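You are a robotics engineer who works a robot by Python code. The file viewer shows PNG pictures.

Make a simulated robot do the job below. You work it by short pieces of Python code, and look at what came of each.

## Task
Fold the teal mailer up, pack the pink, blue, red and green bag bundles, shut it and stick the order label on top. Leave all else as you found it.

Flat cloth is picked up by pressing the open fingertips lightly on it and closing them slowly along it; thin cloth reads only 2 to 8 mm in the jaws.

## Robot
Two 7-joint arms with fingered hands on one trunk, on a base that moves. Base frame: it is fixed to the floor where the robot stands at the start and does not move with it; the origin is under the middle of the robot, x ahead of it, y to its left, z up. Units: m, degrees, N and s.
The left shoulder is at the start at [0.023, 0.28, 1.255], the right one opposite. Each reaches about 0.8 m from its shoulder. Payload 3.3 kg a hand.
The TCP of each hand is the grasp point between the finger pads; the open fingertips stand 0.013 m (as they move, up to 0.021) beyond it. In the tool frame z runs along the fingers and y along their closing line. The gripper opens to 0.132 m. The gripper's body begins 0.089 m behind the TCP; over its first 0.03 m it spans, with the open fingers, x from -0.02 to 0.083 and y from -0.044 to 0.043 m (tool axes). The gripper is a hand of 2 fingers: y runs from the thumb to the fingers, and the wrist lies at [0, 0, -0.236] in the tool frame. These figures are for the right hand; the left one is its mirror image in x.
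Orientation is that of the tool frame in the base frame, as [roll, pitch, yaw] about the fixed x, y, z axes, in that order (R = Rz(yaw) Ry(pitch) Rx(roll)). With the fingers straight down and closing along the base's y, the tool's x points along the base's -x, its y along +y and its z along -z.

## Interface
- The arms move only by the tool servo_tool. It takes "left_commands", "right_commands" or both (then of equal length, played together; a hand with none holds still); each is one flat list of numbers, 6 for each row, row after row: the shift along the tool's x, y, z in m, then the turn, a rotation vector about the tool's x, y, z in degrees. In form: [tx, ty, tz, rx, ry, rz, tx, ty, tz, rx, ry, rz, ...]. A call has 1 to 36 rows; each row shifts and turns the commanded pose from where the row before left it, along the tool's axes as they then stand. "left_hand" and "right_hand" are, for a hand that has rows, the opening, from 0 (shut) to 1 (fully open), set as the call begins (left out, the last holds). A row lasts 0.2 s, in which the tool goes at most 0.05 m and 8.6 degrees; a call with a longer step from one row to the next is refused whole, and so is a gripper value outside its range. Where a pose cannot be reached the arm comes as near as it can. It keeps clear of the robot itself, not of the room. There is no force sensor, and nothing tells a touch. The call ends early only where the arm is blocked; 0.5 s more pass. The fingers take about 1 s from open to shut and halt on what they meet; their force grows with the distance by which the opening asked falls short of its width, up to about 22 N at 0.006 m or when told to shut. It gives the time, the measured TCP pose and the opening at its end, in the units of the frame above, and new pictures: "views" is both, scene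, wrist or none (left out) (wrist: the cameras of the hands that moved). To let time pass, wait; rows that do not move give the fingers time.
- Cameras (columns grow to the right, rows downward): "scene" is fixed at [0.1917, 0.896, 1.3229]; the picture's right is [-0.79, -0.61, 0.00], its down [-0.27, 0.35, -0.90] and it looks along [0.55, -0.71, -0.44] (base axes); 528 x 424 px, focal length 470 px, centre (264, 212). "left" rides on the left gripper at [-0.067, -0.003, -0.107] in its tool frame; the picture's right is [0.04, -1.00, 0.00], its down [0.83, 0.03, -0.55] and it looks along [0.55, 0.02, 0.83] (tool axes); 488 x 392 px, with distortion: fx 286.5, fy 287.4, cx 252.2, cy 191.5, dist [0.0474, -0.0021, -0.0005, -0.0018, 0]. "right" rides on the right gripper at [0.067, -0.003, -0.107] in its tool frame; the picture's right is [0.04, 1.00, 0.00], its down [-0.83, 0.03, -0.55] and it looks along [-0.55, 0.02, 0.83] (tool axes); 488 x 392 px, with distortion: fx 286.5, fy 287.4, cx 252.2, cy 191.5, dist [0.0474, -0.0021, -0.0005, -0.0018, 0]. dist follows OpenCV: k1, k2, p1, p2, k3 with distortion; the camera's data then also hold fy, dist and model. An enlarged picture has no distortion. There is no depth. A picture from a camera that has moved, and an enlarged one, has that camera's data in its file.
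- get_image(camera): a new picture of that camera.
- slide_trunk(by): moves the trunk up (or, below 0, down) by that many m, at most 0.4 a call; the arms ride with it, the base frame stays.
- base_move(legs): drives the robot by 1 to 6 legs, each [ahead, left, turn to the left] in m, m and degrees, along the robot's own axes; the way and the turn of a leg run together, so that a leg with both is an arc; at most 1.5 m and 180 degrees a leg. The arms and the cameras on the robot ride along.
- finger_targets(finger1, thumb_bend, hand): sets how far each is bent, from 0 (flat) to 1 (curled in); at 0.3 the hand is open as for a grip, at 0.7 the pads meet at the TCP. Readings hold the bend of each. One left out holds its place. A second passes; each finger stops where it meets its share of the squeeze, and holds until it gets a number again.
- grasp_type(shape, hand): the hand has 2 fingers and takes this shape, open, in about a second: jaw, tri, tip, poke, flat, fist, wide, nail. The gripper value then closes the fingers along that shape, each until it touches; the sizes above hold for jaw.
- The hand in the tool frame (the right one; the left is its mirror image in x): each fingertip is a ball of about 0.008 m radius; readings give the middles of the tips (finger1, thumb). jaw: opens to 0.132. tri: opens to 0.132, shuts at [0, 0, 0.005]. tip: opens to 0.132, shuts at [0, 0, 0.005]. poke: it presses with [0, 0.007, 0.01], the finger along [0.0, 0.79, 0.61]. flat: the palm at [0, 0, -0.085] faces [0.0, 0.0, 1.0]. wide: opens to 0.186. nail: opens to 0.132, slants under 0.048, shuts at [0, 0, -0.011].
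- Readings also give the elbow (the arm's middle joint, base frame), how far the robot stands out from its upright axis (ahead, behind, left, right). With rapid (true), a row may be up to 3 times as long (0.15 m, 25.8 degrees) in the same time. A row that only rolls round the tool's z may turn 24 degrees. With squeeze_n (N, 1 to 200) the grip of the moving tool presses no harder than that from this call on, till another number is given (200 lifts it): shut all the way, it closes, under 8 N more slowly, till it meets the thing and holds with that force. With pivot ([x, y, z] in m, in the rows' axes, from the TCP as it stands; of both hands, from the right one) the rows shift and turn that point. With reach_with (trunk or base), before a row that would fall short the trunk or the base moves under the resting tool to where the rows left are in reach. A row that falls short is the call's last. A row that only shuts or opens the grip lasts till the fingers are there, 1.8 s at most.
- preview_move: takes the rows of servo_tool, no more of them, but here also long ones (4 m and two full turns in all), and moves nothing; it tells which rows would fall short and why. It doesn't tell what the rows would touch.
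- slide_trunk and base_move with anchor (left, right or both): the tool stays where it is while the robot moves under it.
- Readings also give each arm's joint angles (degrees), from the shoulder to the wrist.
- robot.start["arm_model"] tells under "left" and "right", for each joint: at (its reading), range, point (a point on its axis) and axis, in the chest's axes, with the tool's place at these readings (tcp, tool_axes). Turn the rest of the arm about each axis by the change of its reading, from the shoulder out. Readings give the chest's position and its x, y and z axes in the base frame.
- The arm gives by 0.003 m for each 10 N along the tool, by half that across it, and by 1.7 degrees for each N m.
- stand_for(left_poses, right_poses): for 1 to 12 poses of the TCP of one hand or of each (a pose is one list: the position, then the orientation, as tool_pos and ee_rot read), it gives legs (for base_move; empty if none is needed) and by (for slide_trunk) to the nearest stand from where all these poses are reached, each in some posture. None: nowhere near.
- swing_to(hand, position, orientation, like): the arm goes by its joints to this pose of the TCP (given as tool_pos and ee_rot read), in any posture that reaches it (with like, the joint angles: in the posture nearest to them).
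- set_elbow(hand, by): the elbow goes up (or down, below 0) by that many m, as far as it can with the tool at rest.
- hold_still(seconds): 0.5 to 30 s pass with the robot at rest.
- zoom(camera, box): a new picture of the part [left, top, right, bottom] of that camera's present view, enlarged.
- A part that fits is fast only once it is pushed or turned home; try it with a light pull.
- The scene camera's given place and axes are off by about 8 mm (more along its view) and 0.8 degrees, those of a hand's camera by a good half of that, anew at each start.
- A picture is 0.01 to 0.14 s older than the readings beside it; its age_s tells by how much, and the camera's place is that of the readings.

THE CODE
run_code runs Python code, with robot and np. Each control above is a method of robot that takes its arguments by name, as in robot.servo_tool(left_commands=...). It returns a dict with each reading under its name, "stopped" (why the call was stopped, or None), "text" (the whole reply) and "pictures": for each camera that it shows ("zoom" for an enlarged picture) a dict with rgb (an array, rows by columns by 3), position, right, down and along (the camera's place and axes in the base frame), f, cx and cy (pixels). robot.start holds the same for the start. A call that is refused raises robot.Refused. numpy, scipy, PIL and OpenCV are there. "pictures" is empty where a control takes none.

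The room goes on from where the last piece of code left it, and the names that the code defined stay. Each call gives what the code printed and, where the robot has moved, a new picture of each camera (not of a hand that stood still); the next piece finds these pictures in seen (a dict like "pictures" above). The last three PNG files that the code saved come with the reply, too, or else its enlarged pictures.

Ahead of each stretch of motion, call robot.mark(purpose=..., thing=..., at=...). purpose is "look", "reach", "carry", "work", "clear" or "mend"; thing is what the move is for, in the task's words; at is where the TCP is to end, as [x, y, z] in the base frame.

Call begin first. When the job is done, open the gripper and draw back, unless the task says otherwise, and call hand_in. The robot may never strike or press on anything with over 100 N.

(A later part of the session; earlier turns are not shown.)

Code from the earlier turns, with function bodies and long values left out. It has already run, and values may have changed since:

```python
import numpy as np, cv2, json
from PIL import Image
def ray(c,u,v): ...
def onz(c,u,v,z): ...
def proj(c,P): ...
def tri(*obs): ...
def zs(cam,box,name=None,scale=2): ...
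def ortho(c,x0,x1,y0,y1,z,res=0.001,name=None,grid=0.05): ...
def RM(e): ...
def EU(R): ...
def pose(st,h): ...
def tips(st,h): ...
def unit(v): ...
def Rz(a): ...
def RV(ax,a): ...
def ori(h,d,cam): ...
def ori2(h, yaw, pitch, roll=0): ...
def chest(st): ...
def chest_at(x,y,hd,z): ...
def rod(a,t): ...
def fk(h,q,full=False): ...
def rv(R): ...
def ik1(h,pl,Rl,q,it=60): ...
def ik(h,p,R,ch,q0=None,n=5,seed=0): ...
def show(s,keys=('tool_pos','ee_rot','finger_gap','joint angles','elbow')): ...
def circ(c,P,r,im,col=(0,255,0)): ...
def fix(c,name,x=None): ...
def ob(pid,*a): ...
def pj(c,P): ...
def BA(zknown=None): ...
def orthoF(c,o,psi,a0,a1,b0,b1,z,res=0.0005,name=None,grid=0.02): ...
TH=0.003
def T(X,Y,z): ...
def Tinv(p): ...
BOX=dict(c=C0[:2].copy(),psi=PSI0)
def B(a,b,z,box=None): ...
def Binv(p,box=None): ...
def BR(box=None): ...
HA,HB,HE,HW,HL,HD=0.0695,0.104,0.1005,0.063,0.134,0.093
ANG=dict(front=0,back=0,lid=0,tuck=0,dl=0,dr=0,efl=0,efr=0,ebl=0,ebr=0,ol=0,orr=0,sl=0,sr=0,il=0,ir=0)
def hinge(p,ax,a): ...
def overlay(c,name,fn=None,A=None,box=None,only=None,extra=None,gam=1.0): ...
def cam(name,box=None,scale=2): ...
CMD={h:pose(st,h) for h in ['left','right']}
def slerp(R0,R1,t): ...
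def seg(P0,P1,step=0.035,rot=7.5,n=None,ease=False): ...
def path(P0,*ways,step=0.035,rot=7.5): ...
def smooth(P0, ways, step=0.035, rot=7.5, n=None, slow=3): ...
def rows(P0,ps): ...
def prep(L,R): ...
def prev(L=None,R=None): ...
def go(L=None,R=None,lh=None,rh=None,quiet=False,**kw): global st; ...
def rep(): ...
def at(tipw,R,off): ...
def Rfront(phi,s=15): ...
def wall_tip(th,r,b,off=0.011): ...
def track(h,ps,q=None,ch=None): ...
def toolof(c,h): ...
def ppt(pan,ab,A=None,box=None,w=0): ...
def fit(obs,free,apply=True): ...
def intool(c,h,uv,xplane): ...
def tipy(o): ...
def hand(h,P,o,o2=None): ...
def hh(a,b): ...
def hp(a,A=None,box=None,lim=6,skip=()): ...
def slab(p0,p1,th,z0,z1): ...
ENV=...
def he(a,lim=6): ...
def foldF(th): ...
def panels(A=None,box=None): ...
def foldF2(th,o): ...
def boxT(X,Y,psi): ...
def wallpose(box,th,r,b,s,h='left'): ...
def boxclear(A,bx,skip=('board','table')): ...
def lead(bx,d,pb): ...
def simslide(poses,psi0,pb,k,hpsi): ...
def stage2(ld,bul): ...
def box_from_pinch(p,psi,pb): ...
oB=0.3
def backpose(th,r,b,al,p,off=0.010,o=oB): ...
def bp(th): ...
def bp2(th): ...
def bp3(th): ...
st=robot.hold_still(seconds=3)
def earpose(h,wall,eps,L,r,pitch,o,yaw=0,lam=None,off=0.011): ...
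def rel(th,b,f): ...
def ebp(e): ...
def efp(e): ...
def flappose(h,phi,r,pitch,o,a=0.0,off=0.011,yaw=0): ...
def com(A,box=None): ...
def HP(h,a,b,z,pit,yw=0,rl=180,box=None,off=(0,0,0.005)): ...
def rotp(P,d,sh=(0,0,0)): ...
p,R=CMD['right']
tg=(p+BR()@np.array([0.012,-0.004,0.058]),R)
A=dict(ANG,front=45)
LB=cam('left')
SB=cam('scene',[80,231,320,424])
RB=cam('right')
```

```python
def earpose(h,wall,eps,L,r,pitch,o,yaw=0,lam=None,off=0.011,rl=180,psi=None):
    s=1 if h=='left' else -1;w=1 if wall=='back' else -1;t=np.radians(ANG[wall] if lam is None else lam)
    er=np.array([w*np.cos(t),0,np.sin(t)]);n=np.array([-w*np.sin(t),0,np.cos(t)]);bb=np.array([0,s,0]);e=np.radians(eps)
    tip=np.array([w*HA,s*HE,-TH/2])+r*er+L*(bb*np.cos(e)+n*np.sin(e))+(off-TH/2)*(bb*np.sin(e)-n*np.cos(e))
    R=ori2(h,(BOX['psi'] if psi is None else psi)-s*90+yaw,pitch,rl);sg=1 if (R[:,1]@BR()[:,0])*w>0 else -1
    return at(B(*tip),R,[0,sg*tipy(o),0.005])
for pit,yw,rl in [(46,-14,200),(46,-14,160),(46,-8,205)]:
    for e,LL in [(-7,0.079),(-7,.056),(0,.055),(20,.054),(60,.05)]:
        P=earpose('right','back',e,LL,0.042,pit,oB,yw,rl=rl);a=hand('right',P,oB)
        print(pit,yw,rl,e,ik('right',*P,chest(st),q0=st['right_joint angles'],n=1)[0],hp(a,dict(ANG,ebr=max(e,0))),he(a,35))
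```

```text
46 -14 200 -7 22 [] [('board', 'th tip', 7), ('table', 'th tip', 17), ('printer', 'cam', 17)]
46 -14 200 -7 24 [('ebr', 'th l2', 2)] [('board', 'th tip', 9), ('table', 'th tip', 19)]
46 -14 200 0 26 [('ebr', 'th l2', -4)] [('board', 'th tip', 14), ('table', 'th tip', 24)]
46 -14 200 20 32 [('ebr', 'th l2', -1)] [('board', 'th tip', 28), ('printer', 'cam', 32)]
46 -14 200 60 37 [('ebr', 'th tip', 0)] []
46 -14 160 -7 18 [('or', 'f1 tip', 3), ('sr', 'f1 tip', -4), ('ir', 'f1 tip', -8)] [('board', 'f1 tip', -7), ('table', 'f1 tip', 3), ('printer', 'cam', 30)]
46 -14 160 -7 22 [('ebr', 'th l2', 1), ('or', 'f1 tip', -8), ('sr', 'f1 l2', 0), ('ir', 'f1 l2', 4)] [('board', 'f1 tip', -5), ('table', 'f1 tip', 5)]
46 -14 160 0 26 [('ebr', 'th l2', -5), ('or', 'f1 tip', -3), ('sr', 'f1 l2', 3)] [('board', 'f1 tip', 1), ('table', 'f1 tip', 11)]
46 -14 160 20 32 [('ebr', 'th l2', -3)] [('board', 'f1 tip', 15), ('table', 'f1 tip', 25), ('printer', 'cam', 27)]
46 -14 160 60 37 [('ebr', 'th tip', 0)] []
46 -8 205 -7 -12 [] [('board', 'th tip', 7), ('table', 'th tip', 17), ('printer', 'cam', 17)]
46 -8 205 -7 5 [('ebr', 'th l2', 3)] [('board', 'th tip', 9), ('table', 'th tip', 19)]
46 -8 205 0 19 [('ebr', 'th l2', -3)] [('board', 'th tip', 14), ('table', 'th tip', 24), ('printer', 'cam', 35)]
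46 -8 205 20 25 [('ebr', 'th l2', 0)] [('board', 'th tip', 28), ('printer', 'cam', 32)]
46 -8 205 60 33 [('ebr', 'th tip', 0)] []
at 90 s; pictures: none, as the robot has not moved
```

```python
def eb(e,LL,r=0.042,pit=46,yw=-14,rl=200,**k): return earpose('right','back',e,LL,r,pit,oB,yw,rl=rl,**k)
en=eb(-7,0.079);ei=eb(-6,0.053)
Ra=smooth(CMD['right'],[(en[0]+BR()@np.array([-0.03,0.01,0.05]),slerp(CMD['right'][1],en[1],0.8)),(en[0]+[0,0,0.015],en[1]),en,ei],step=0.03,slow=2)
Rb=[(ei[0]+BR()@np.array(d),Rz(dz)@ei[1]) for d,dz in [((-0.008,0,0.005),0),((-0.018,-0.001,0.01),0),((-0.03,-0.002,0.012),0),((-0.042,-0.003,0.012),0),((-0.054,-0.003,0.012),0),((-0.062,-0.003,0.012),0),((-0.065,-0.003,0.012),0)]]
print([(hp(hand('right',P,oB),lim=4),he(hand('right',P,oB),12)) for P in Ra],[he(hand('right',P,oB),25) for P in Rb[::3]])
pl,Rl=CMD['left']
La=[CMD['left']]*(len(Ra)-2)+[(pl+[0,0,0.006],Rl),(pl+[0,0,0.014],Rl)]
Lb=[(pl+np.array([0,0,0.014])+BR()@np.array([-0.012*t,0,0]),Rl) for t in np.linspace(0.1,1,7)]
r=robot.preview_move(left_commands=rows(CMD['left'],La+Lb),right_commands=rows(CMD['right'],Ra+Rb));print(r['text'])
```

```text
[([], []), ([], []), ([], []), ([], []), ([], []), ([], []), ([('ebr', 'th tip', 4)], []), ([('ebr', 'th l2', 3)], [('board', 'th tip', 9)]), ([('ebr', 'th l2', 0)], [('board', 'th tip', 10)])] [[('board', 'th tip', 15), ('table', 'th tip', 25)], [('board', 'th tip', 22), ('printer', 'cam', 21)], [('board', 'th tip', 22), ('printer', 'cam', 11)]]
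every row is in reach
left fingertips at the last pose, as now bent (base frame): [[0.598, 0.486, 0.835], [0.653, 0.475, 0.836]]
right fingertips at the last pose, as now bent (base frame): [[0.646, 0.346, 0.855], [0.698, 0.329, 0.842]]
at 90 s; pictures: scene
```

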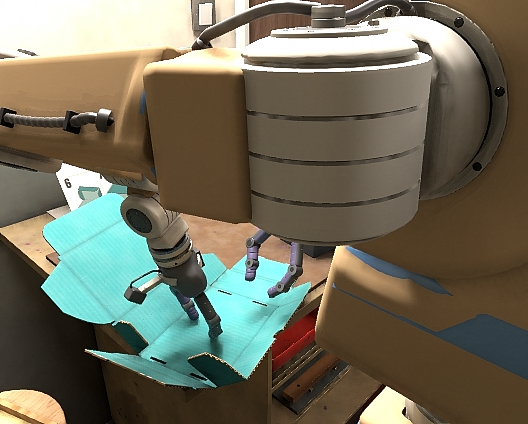

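```python
en=eb(-7,0.083,pit=48)
Ra=smooth(CMD['right'],[(en[0]+BR()@np.array([-0.025,0.003,0.05]),slerp(CMD['right'][1],en[1],0.8)),(en[0]+[0,0,0.012],en[1])],step=0.03,slow=1)+[eb(-7,0.08,pit=48),eb(-7,0.066,pit=47),ei]
thR=[0,-tipy(oB),0.005];t0_=ei[0]+ei[1]@thR
Rb=[at(t0_+BR()@np.array(d),ori2('right',BOX['psi']+90-14,pt,200),thR) for d,pt in [((-0.008,0,0.005),47),((-0.018,-0.001,0.01),49),((-0.03,-0.002,0.012),51),((-0.042,-0.003,0.012),53),((-0.054,-0.003,0.012),55),((-0.062,-0.003,0.012),56),((-0.065,-0.003,0.012),56)]]
print(Binv(t0_),[(hp(hand('right',P,oB),lim=6),he(hand('right',P,oB),14)) for P in Ra[-6:]],[he(hand('right',P,oB),25) for P in Rb[::3]])
La=[CMD['left']]*(len(Ra)-2)+[(pl+[0,0,0.006],Rl),(pl+[0,0,0.014],Rl)]
robot.mark(purpose='carry',thing='teal mailer: nudge the right side wall over the table edge',at=[float(v) for v in Rb[-1][0]])
go(La+Lb,Ra+Rb)
bx=dict(c=B(-0.014,-0.008,0)[:2],psi=BOX['psi']-13);A=dict(ANG,ebr=15)
LB=cam('left');overlay(LB,'left','a.png',A,bx,gam=0.7);SB=cam('scene',[80,231,320,424]);overlay(SB,'scene','b.png',A,bx,gam=0.7);RB=cam('right');overlay(RB,'right','c.png',A,bx,gam=0.7);
```

```text
[ 0.1111 -0.1522  0.0145] [([], []), ([], []), ([], []), ([], [('board', 'th tip', 7)]), ([('ebr', 'th l2', 6)], [('board', 'th tip', 8)]), ([('ebr', 'th l2', 0)], [('board', 'th tip', 10)])] [[('board', 'th tip', 15), ('table', 'th tip', 25)], [('board', 'th tip', 22)], [('board', 'th tip', 22), ('printer', 'cam', 25)]]
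t 94.9 chest [0.2541, 0.4212, 1.2538] stopped None
  left [0.6258 0.4824 0.8378] err mm [ 0.7  0.4 -2.2] deg [ 0.1 -0.  -0. ] gap 0.0384 q [89.3, 16.3, -118.2, 93.4, -47.4, 1.9, -20.1] el [0.586, 0.73, 1.2347]
  right [0.6725 0.3369 0.8502] err mm [-1.4  1.4  1. ] deg [ 0.2 -0.1  0.1] gap 0.0399 q [83.1, 17.3, -115.4, 75.3, -31.8, 17.5, -8.8] el [0.5187, 0.0525, 1.2079]
at 95 s; pictures: scene, right, left, a.png, b.png, c.png
```

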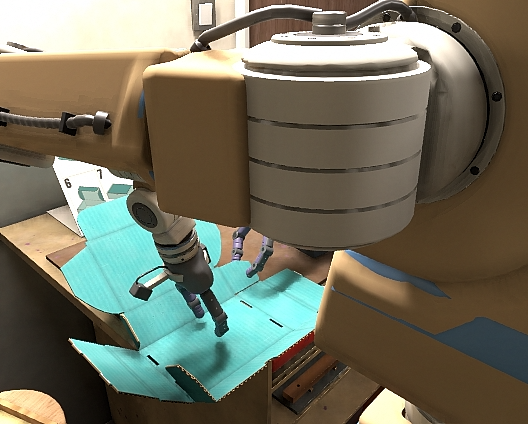

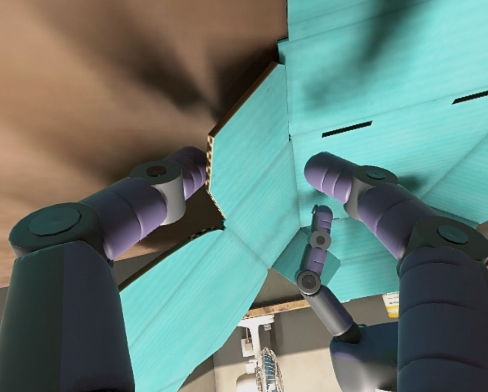

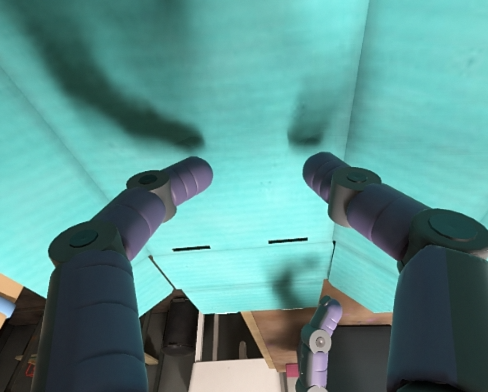

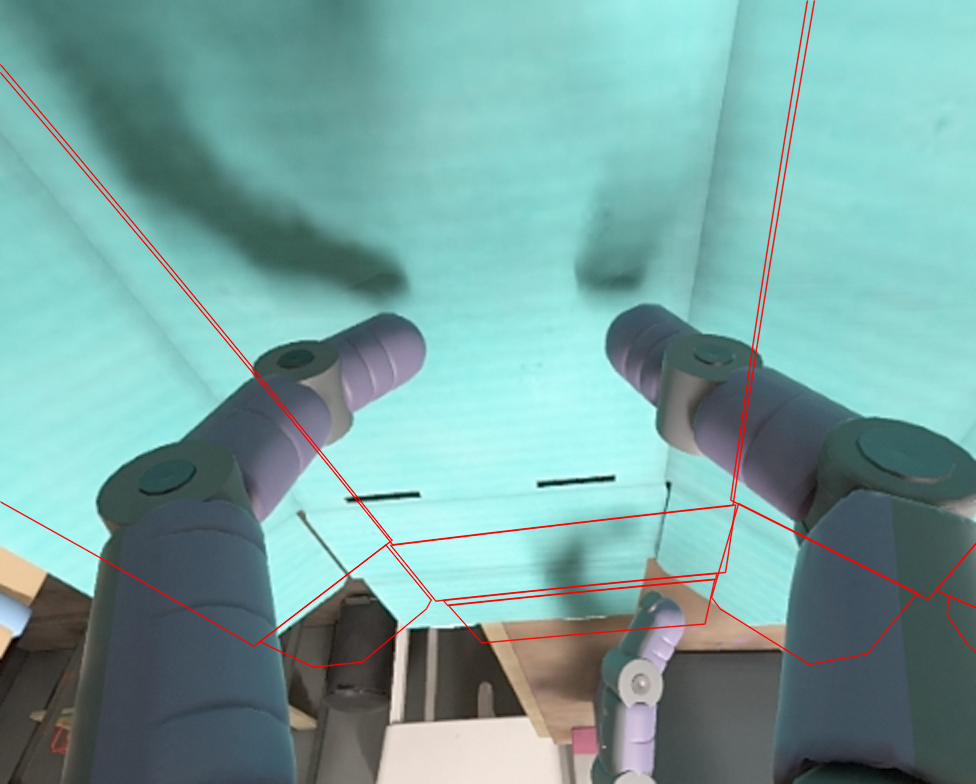

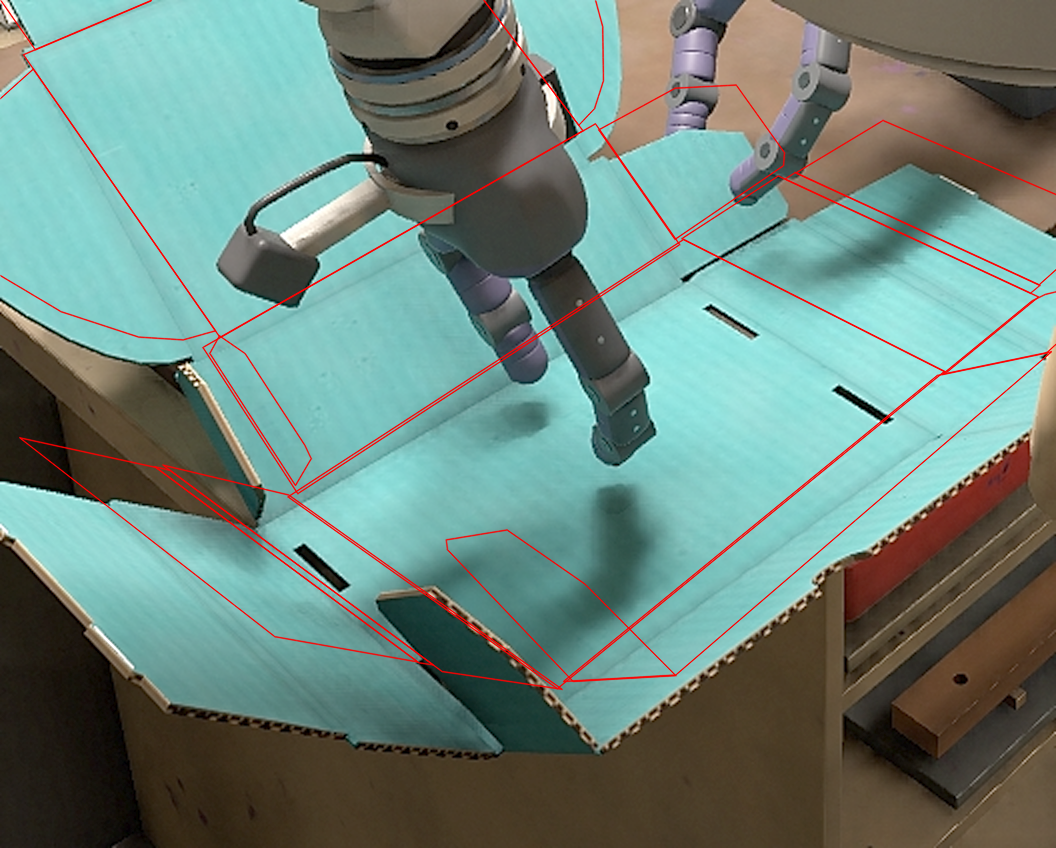

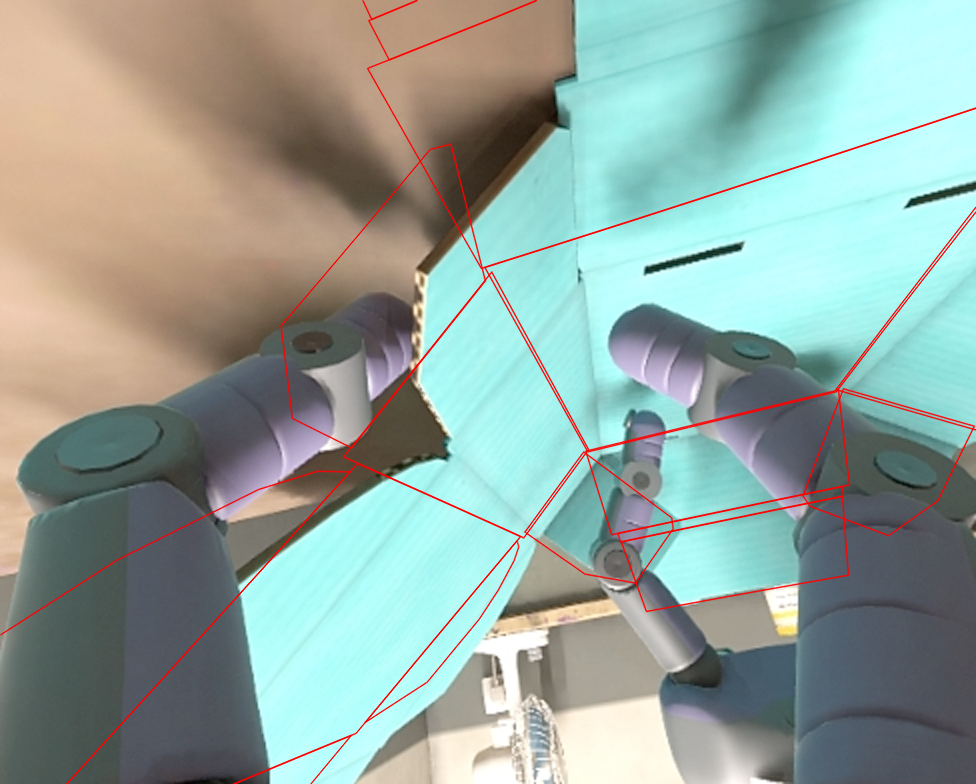

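```python
import inspect
BOX['c']=np.array([0.60,0.48]);BOX['psi']=-7.
fit([('scene',SB,(683,280),'base',(.071,-.1024)),('scene',SB,(706,307),'base',(.051,-.0975)),('scene',SB,(891,421),'base',(-.051,-.0975)),('scene',SB,(298,546),'base',(.051,.0975)),('scene',SB,(345,588),'base',(.022,.0975)),
('scene',SB,(911,165),'ir',(.063,-.2355)),('scene',SB,(602,750),'front',(-.1325,.1015)),('scene',SB,(192,360),'back',(.1335,.095)),
('left',LB,(301,513),'base',(-.071,-.1024)),('left',LB,(668,483),'base',(.071,-.1024)),('right',RB,(580,272),'base',(.071,-.1024))],['x','y','psi','front','back'])
S=cam('scene');overlay(S,'scene','a.png');Lc=cam('left');overlay(Lc,'left','b.png');Rc=cam('right');overlay(Rc,'right','c.png')
```

```text
delta {'x': np.float64(0.3), 'y': np.float64(7.9), 'psi': np.float64(0.1), 'front': np.float64(1.7), 'back': np.float64(4.8)} res mm [ 1.   0.4  1.4 -0.2  0.8  0.5 -0.3  1.1 -0.2  1.4  1.6 -0.4 -1.4  0.4  0.5  0.7  1.4  0.4  3.7  0.  -2.4  3.8]
{'c': array([0.6003, 0.4879]), 'psi': np.float64(-6.86799470692074)} [ 0.0159 -0.0715  0.    ] {'front': 37.5, 'back': 45.5, 'lid': -4.0, 'efl': 73.0, 'ebl': 74.0, 'ol': 44.0}
at 95 s; pictures: a.png, b.png, c.png
```

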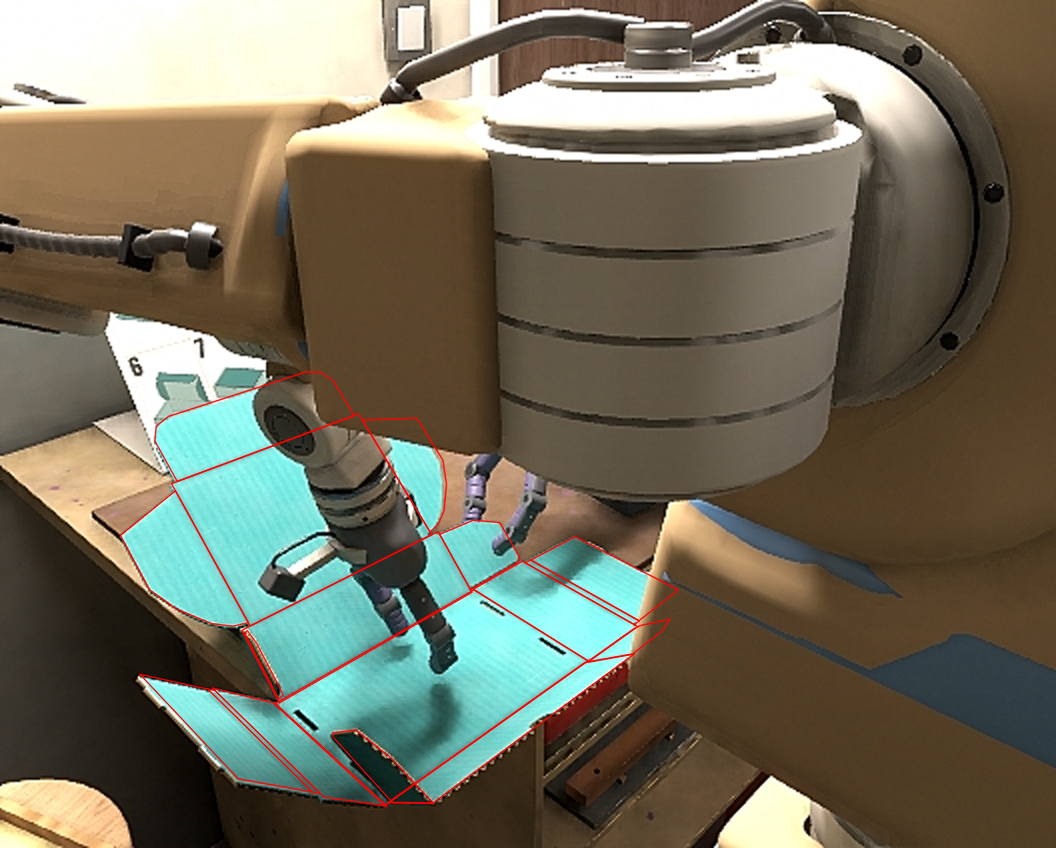

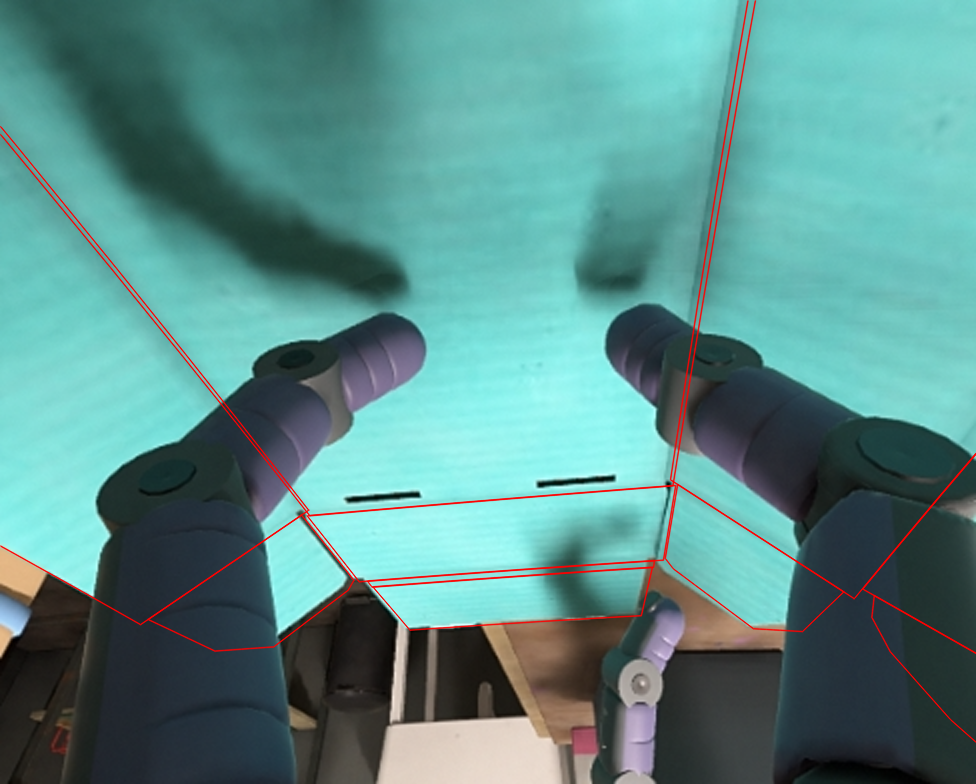

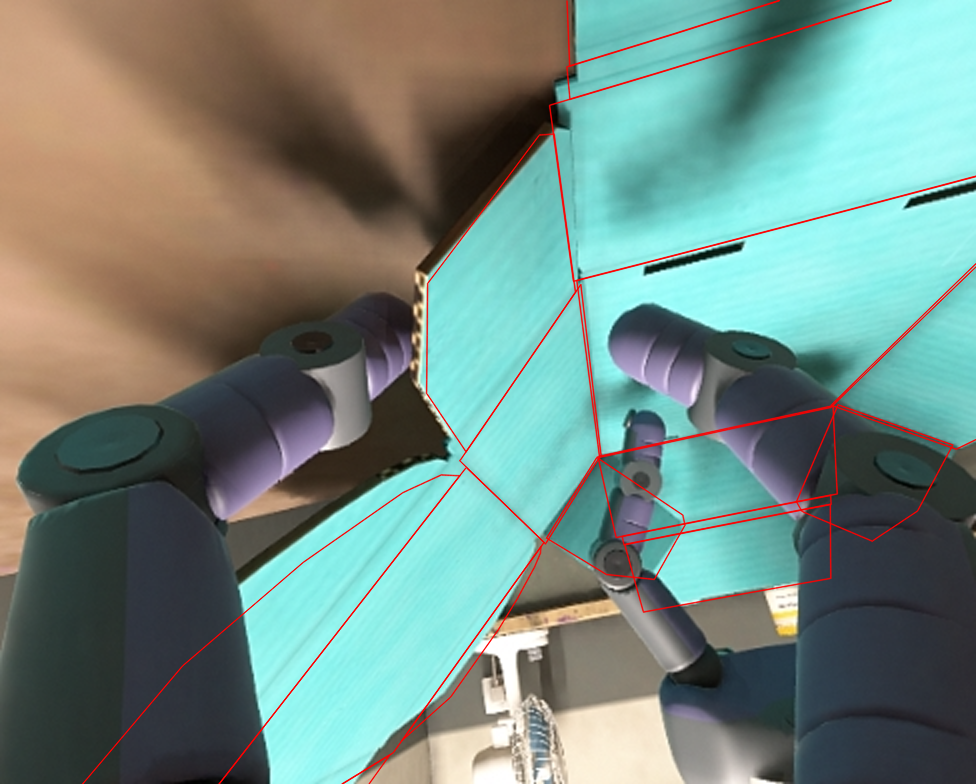

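```python
print(Binv(CMD['left'][0]),Binv(CMD['right'][0]))
print({k:(np.round(v[0],3),np.round(v[2],3)) for k,v in ENV.items()})
```

```text
[ 0.0254 -0.0029  0.0268] [ 0.0913 -0.1425  0.036 ]
{'board': (array([0.797, 0.209, 0.805]), array([0.239, 0.33 , 0.005])), 'table': (array([0.897, 0.199, 0.785]), array([0.356, 0.352, 0.015])), 'printer': (array([0.651, 0.118, 0.848]), array([0.056, 0.058, 0.038])), 'pink': (array([ 0.631, -0.033,  0.862]), array([0.074, 0.004, 0.052])), 'blue': (array([0.739, 0.043, 0.862]), array([0.074, 0.004, 0.052])), 'green': (array([ 0.756, -0.037,  0.862]), array([0.074, 0.004, 0.052])), 'red': (array([0.873, 0.063, 0.862]), array([0.074, 0.004, 0.052])), 'black': (array([ 0.846, -0.046,  0.862]), array([0.074, 0.004, 0.052])), 'purple': (array([ 0.937, -0.054,  0.862]), array([0.074, 0.004, 0.052])), 'card': (array([1.09 , 0.202, 0.925]), array([0.216, 0.02 , 0.125])), 'label': (array([0.625, 0.12 , 0.886]), array([0.057, 0.038, 0.002]))}
at 95 s; pictures: none, as the robot has not moved
```

```python
pinL=HP('left',0.026,-0.003,0.002,75,-5)
print(pinL[0],CMD['left'][0])
HL_=hand('left',pinL,oB)
def show(h,P,A,other=None,tag='',o=oB):
    a=hand(h,P,o);print(tag,np.round(Binv(P[0]),3),'|',hp(a,A,lim=5),'|',he(a,lim=15),'|',hh(a,other) if other is not None else '')
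show('right',CMD['right'],ANG,HL_,'now')
EB=[(20,.052,.041,54,-8,200,48),(45,.050,.040,50,-4,197,50),(70,.049,.038,48,0,192,48),(95,.048,.036,48,0,188,44),(120,.047,.033,48,0,184,40),(140,.047,.031,48,0,180,36),(152,.047,.031,48,0,180,34)]
for e,LL,r,pit,yw,rl,lam in EB:
    A=dict(ANG,ebr=e,back=lam);show('right',eb(e,LL,r,pit,yw,rl,lam=lam),A,HL_,str(e))
print('front')
EF=[(-12,.060,.043,48,0,165,37),(0,.053,.042,48,0,165,37),(20,.052,.041,48,0,165,40),(45,.050,.040,48,0,167,42),(70,.049,.038,48,0,170,40),(95,.048,.036,48,0,174,36),(120,.047,.033,48,0,177,32),(140,.047,.031,48,0,180,28),(152,.047,.031,48,0,180,26)]
for e,LL,r,pit,yw,rl,lam in EF:
    A=dict(ANG,ebr=74,efr=max(e,0),front=lam);P=earpose('right','front',e,LL,r,pit,oB,yw,rl=rl,lam=lam);show('right',P,A,HL_,str(e))
```

```text
[0.626  0.4831 0.82  ] [0.6251 0.482  0.84  ]
now [ 0.091 -0.143  0.036] | [('ebr', 'th l2', 4)] | [] | (116, 'f1 tip', 'th l2')
20 [ 0.065 -0.144  0.045] | [('ebr', 'th l2', -1)] | [] | (116, 'f1 tip', 'th l2')
45 [ 0.047 -0.138  0.057] | [('ebr', 'th tip', 0)] | [] | (120, 'f1 tip', 'th l2')
70 [ 0.036 -0.125  0.063] | [('ebr', 'th tip', 0)] | [] | (112, 'th tip', 'th l1')
95 [ 0.034 -0.106  0.065] | [('ebr', 'th tip', 0)] | [] | (92, 'th tip', 'th l1')
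120 [ 0.038 -0.087  0.06 ] | [('ebr', 'th tip', 0)] | [] | (71, 'th tip', 'th l1')
140 [ 0.045 -0.074  0.051] | [('ebr', 'th tip', 0)] | [] | (55, 'th tip', 'th l1')
152 [ 0.05  -0.067  0.045] | [('ebr', 'th tip', 0)] | [] | (48, 'th tip', 'th l1')
front
-12 [-0.09  -0.155  0.016] | [] | [] | (143, 'th tip', 'f1 l2')
0 [-0.082 -0.151  0.025] | [('efr', 'f1 l2', -3)] | [] | (137, 'th tip', 'f1 l2')
20 [-0.068 -0.151  0.04 ] | [('efr', 'f1 l2', -1)] | [] | (134, 'th tip', 'f1 l2')
45 [-0.053 -0.141  0.054] | [('efr', 'f1 tip', 0)] | [] | (126, 'th tip', 'f1 l1')
70 [-0.044 -0.126  0.063] | [('efr', 'f1 tip', 0)] | [] | (113, 'th tip', 'f1 l1')
95 [-0.042 -0.107  0.065] | [('efr', 'f1 tip', 0)] | [] | (96, 'th tip', 'f1 l1')
120 [-0.045 -0.087  0.059] | [('efr', 'f1 tip', 0)] | [] | (77, 'th tip', 'f1 l1')
140 [-0.051 -0.074  0.05 ] | [('efr', 'f1 tip', 0)] | [] | (63, 'th tip', 'f1 l1')
152 [-0.056 -0.067  0.043] | [('efr', 'f1 tip', 0)] | [] | (55, 'th tip', 'f1 l1')
at 95 s; pictures: none, as the robot has not moved
```

```python
pinL=(np.array([0.6251,0.482,0.8200]),CMD['left'][1])
Lp=seg(CMD['left'],pinL,n=3)
ways=[eb(e,LL,r,pit,yw,rl,lam=lam) for e,LL,r,pit,yw,rl,lam in EB]
Rp=[CMD['right']]*4+smooth(CMD['right'],ways,step=0.016,rot=6,slow=2)
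prev(Lp,Rp)
robot.mark(purpose='work',thing='teal mailer: hold the base, crease the right back ear',at=list(map(float,ways[-1][0])))
go(Lp,Rp)
S=cam('scene');overlay(S,'scene','a.png',A=dict(ANG,ebr=152,back=34));Rc=cam('right');overlay(Rc,'right','c.png',A=dict(ANG,ebr=152,back=34))
```

```text
14 rows | every row is in reach
left fingertips at the last pose, as now bent (base frame): [[0.597, 0.486, 0.813], [0.652, 0.475, 0.814]]
right fingertips at the last pose, as now bent (base frame): [[0.613, 0.423, 0.856], [0.668, 0.415, 0.857]]
t 98.2 chest [0.252, 0.4231, 1.2526] stopped None
  left [0.6236 0.4816 0.8281] err mm [-1.5 -0.4  8.1] deg [ 0.   0.2 -0.3] gap 0.0404 q [87.8, 15.8, -118.6, 91.1, -46.6, 2.3, -21.7] el [0.5891, 0.7254, 1.2263]
  right [0.6401 0.4152 0.8605] err mm [-2.  -0.4  2.5] deg [ 0.3 -0.1  0. ] gap 0.0398 q [80.1, 14.9, -115.0, 84.8, -21.7, 6.5, -19.3] el [0.5169, 0.0634, 1.1847]
at 98 s; pictures: scene, right, left, a.png, c.png
```

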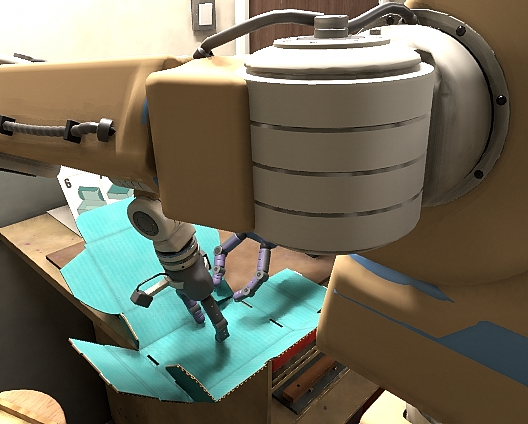

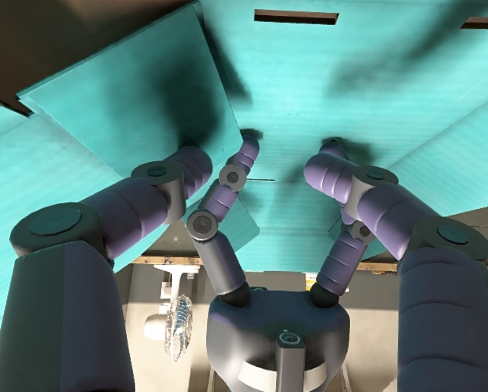

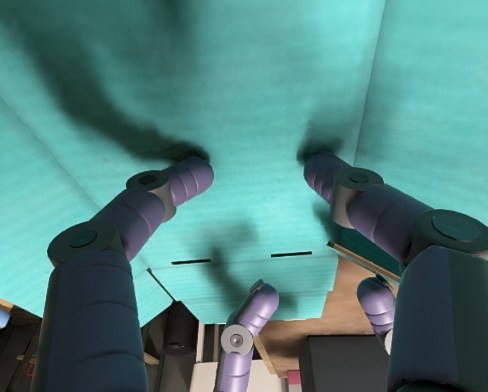

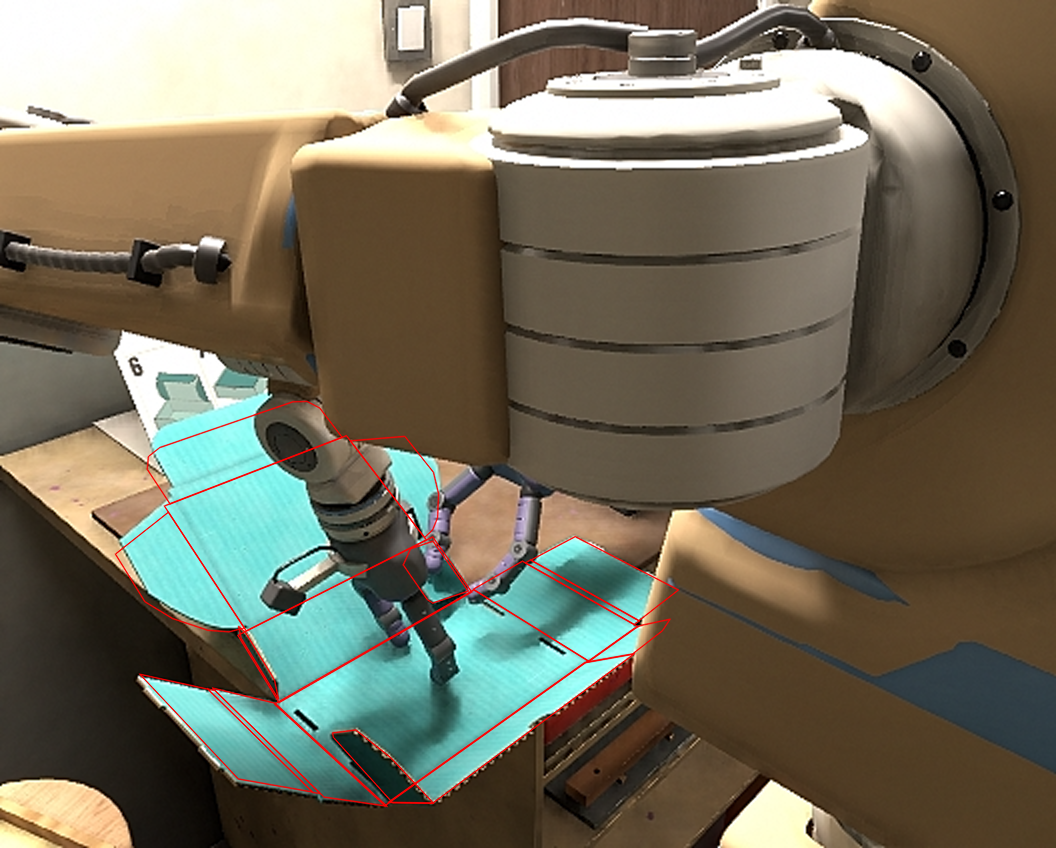

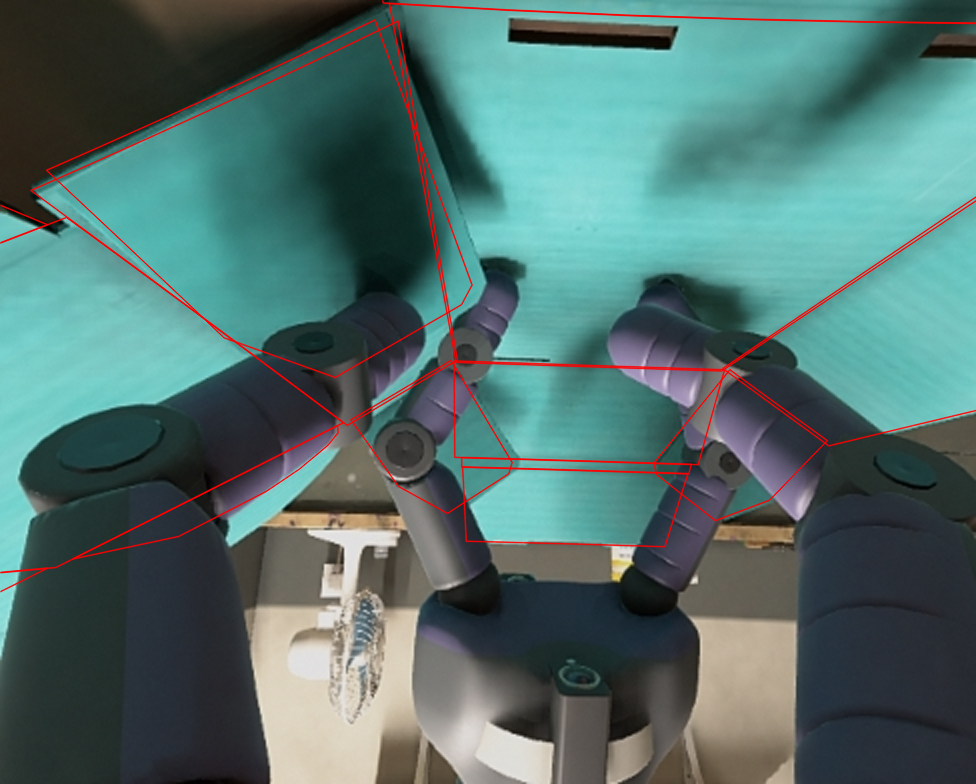

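```python
ANG.update(ebr=75,back=38)
w0=[eb(125,.047,.033,48,0,180,lam=38,off=0.014),HP('right',0.005,-0.125,0.072,48,0,176),HP('right',-0.055,-0.178,0.048,48,0,168),HP('right',-0.088,-0.176,0.016,48,0,165)]
w1=[earpose('right','front',e,LL,r,pit,oB,yw,rl=rl,lam=lam) for e,LL,r,pit,yw,rl,lam in EF]
Ra=smooth(CMD['right'],w0+w1[:1],step=0.03,rot=7,slow=1)
for i,P in enumerate(Ra): show('right',P,ANG,HL_,str(i))
Rb=smooth(Ra[-1],w1[1:],step=0.016,rot=6,slow=2)
prev(None,Ra+Rb)
for P in [w1[0],w1[3],w1[-1]]: print(P[0]-P[1][:,2]*0.236, ik('right',P[0],P[1],chest(st),np.array(st['right_joint angles'])))
```

```text
0 [ 0.038 -0.087  0.057] | [('ebr', 'th l1', 1)] | [] | (69, 'th tip', 'th l1')
1 [ 0.023 -0.107  0.067] | [('ebr', 'th l2', -4)] | [] | (92, 'th tip', 'th l1')
2 [ 0.006 -0.126  0.072] | [] | [] | (114, 'th tip', 'th l1')
3 [-0.013 -0.144  0.069] | [] | [] | (135, 'th tip', 'th l1')
4 [-0.032 -0.161  0.061] | [] | [] | (147, 'th tip', 'f1 l2')
5 [-0.052 -0.176  0.051] | [] | [] | (159, 'th tip', 'f1 l2')
6 [-0.072 -0.18   0.035] | [] | [] | (164, 'th tip', 'f1 l2')
7 [-0.087 -0.168  0.019] | [] | [] | (154, 'th tip', 'f1 l2')
8 [-0.09  -0.155  0.016] | [] | [] | (143, 'th tip', 'f1 l2')
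19 rows | every row is in reach
right fingertips at the last pose, as now bent (base frame): [[0.507, 0.435, 0.854], [0.563, 0.428, 0.855]]
[0.4736 0.1878 1.0041] (29, array([ 39,  40, -74, 115, -46, -19, -58]), array([ 0.38, -0.04,  1.07]))
[0.5121 0.1972 1.0431] (31, array([ 53,  37, -80, 113, -48, -14, -46]), array([ 0.42, -0.03,  1.11]))
[0.5178 0.2715 1.0318] (39, array([ 55,  23, -85, 105, -45, -19, -30]), array([0.46, 0.03, 1.09]))
at 98 s; pictures: scene
```

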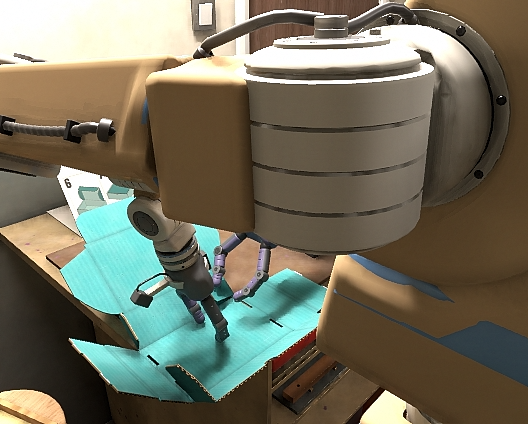

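```python
robot.mark(purpose='work',thing='teal mailer: crease the right front ear',at=list(map(float,w1[-1][0])))
go(None,Ra+Rb)
A=dict(ANG,efr=152,front=28)
S=cam('scene');overlay(S,'scene','a.png',A=A);Rc=cam('right');overlay(Rc,'right','c.png',A=A)
```

```text
t 102.6 chest [0.2526, 0.4228, 1.2546] stopped None
  left [0.624  0.4815 0.8283] err mm [-1.1 -0.5  8.3] deg [ 0.   0.1 -0.2] gap 0.0394 q [87.6, 15.7, -118.7, 90.8, -46.5, 2.2, -21.9] el [0.5824, 0.7264, 1.2224]
  right [0.534  0.4299 0.8583] err mm [-2.7  1.6  1.9] deg [ 0.3 -0.1  0.1] gap 0.0395 q [74.8, 19.9, -113.7, 108.1, -22.2, -15.3, -17.8] el [0.5012, 0.04, 1.1635]
at 103 s; pictures: scene, right, a.png, c.png
```

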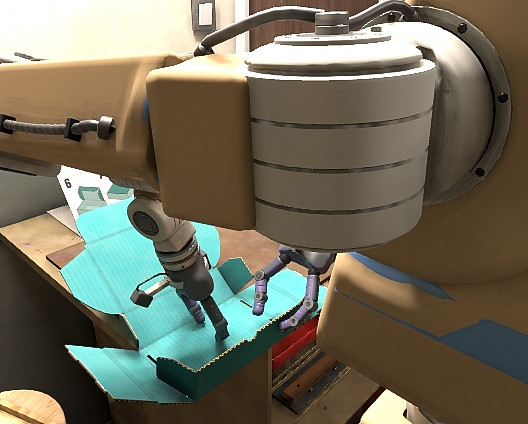

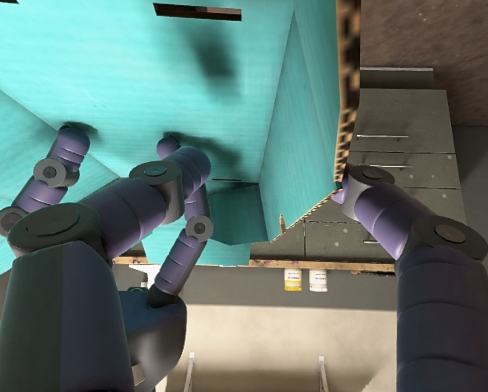

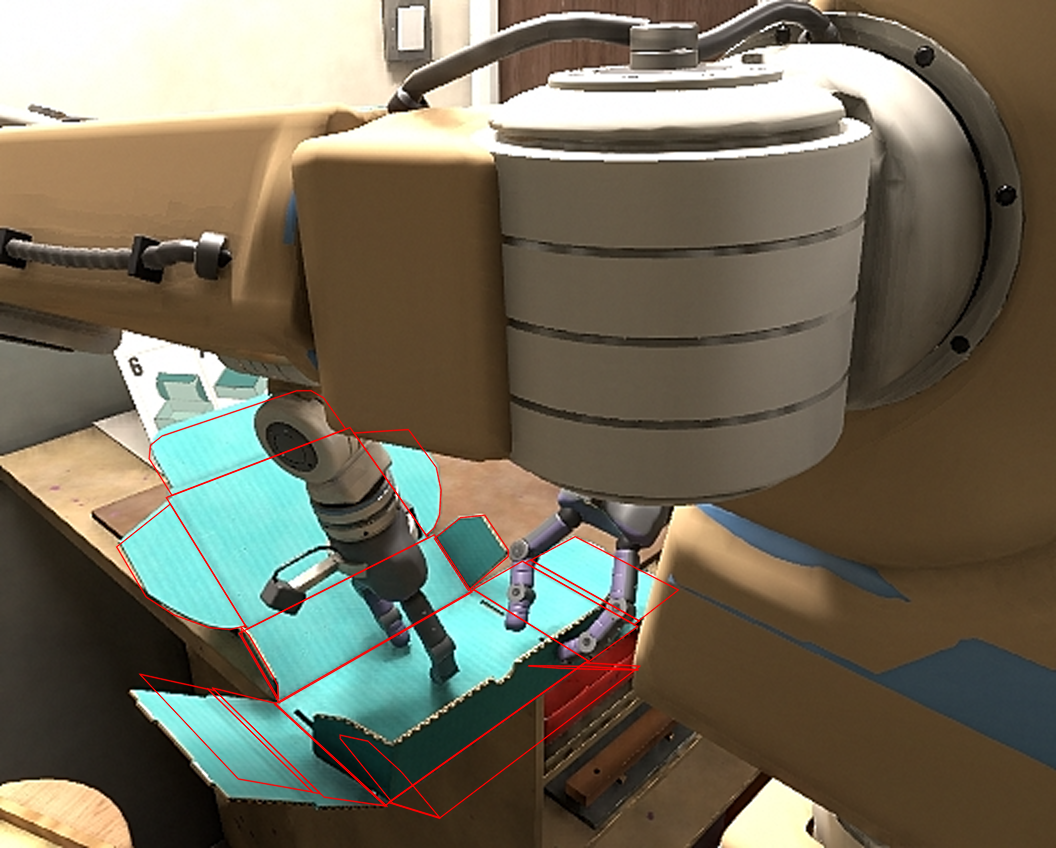

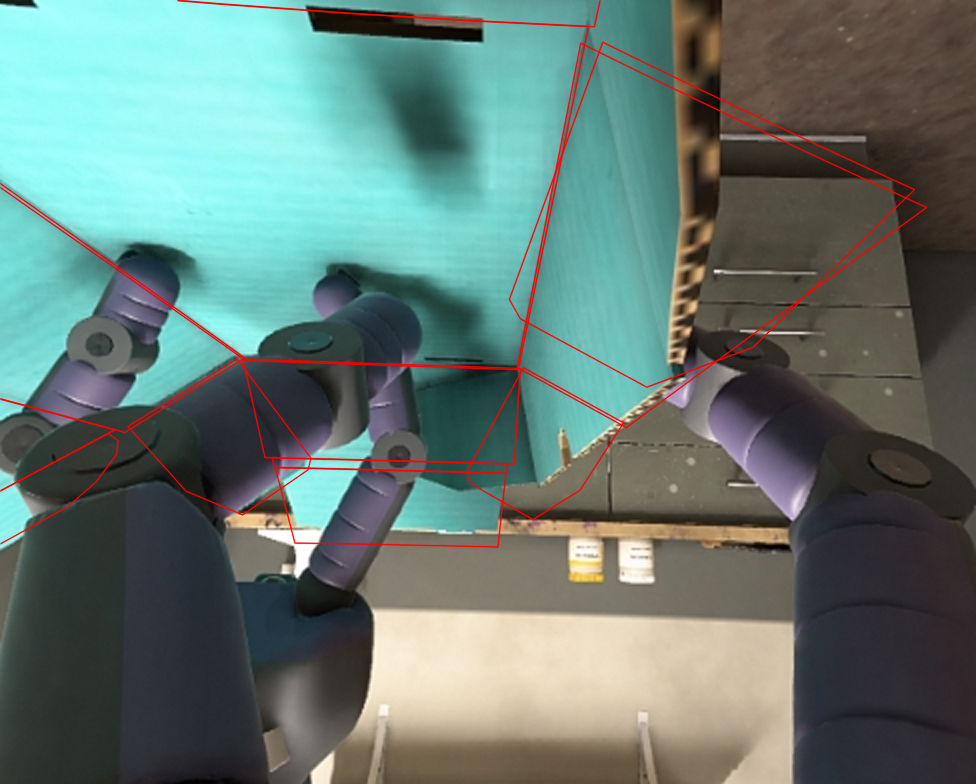

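```python
A=dict(ANG,efr=15,front=85,ol=38)
SB=cam('scene',[130,240,370,420]);overlay(SB,'scene','a.png',A=A);Image.fromarray(SB['rgb']).save('b.png');Lc=cam('left');overlay(Lc,'left','c.png',A=A)
```

```text
at 103 s; pictures: a.png, b.png, c.png
```

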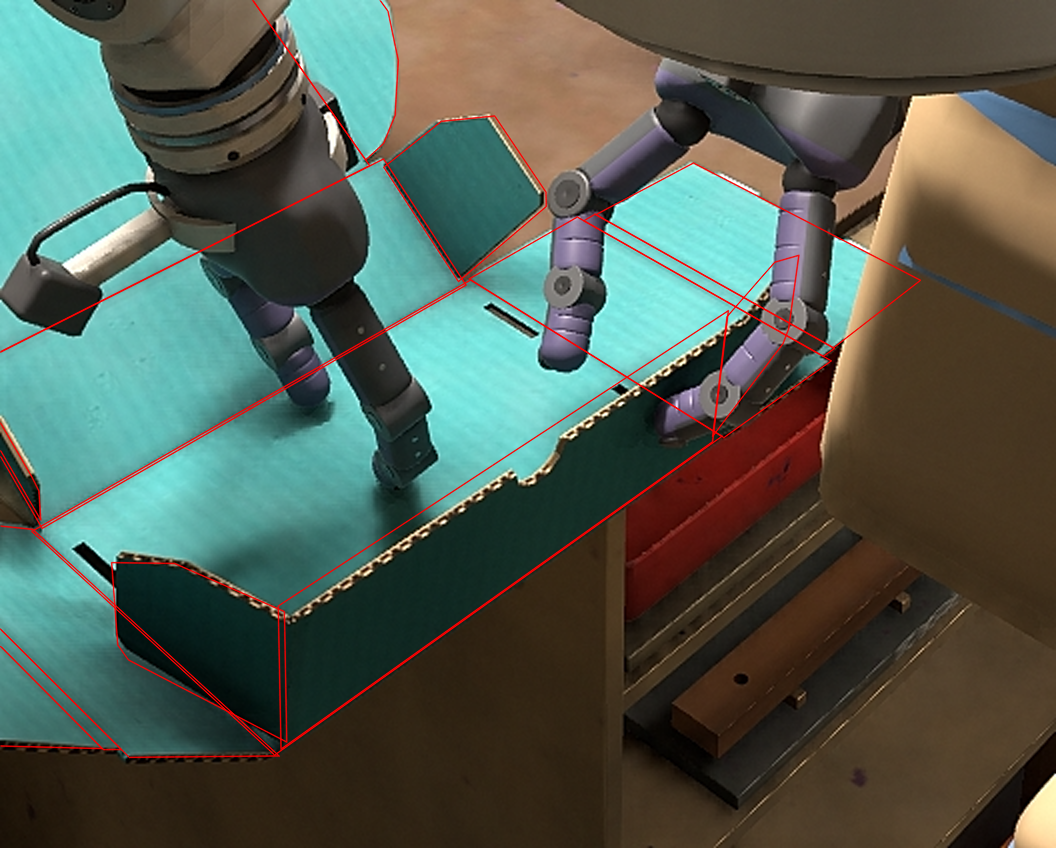

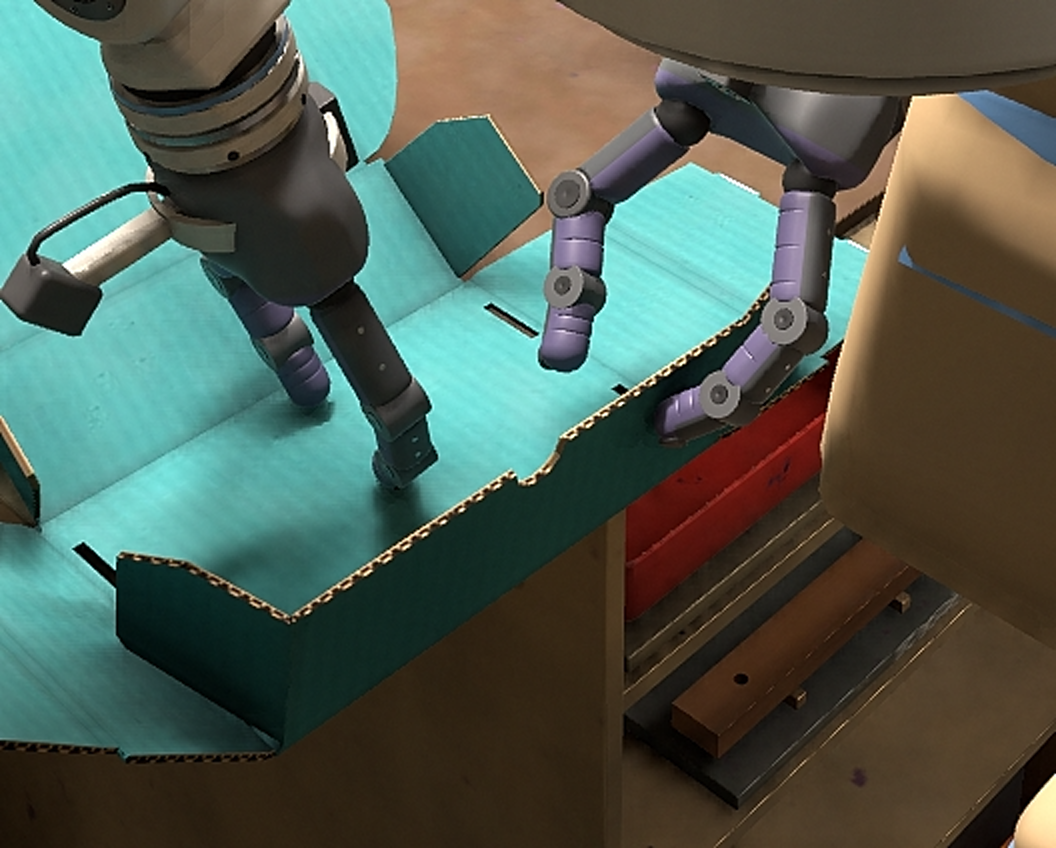

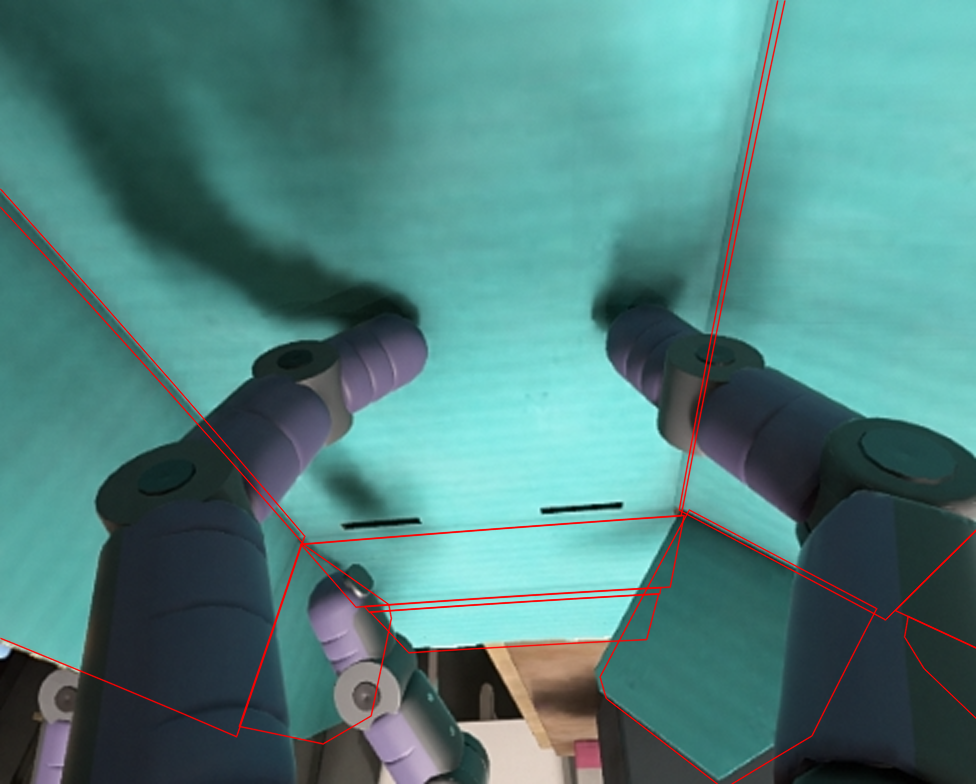

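```python
LB=cam('left',[125,255,245,392]);Image.fromarray((255*(LB['rgb']/255.)**0.7).astype(np.uint8)).save('a.png')
SB2=cam('scene',[270,290,340,350]);Image.fromarray((255*(SB2['rgb']/255.)**0.6).astype(np.uint8)).save('b.png')
SB3=cam('scene',[140,355,215,415]);Image.fromarray((255*(SB3['rgb']/255.)**0.6).astype(np.uint8)).save('c.png')
```

```text
at 103 s; pictures: a.png, b.png, c.png
```

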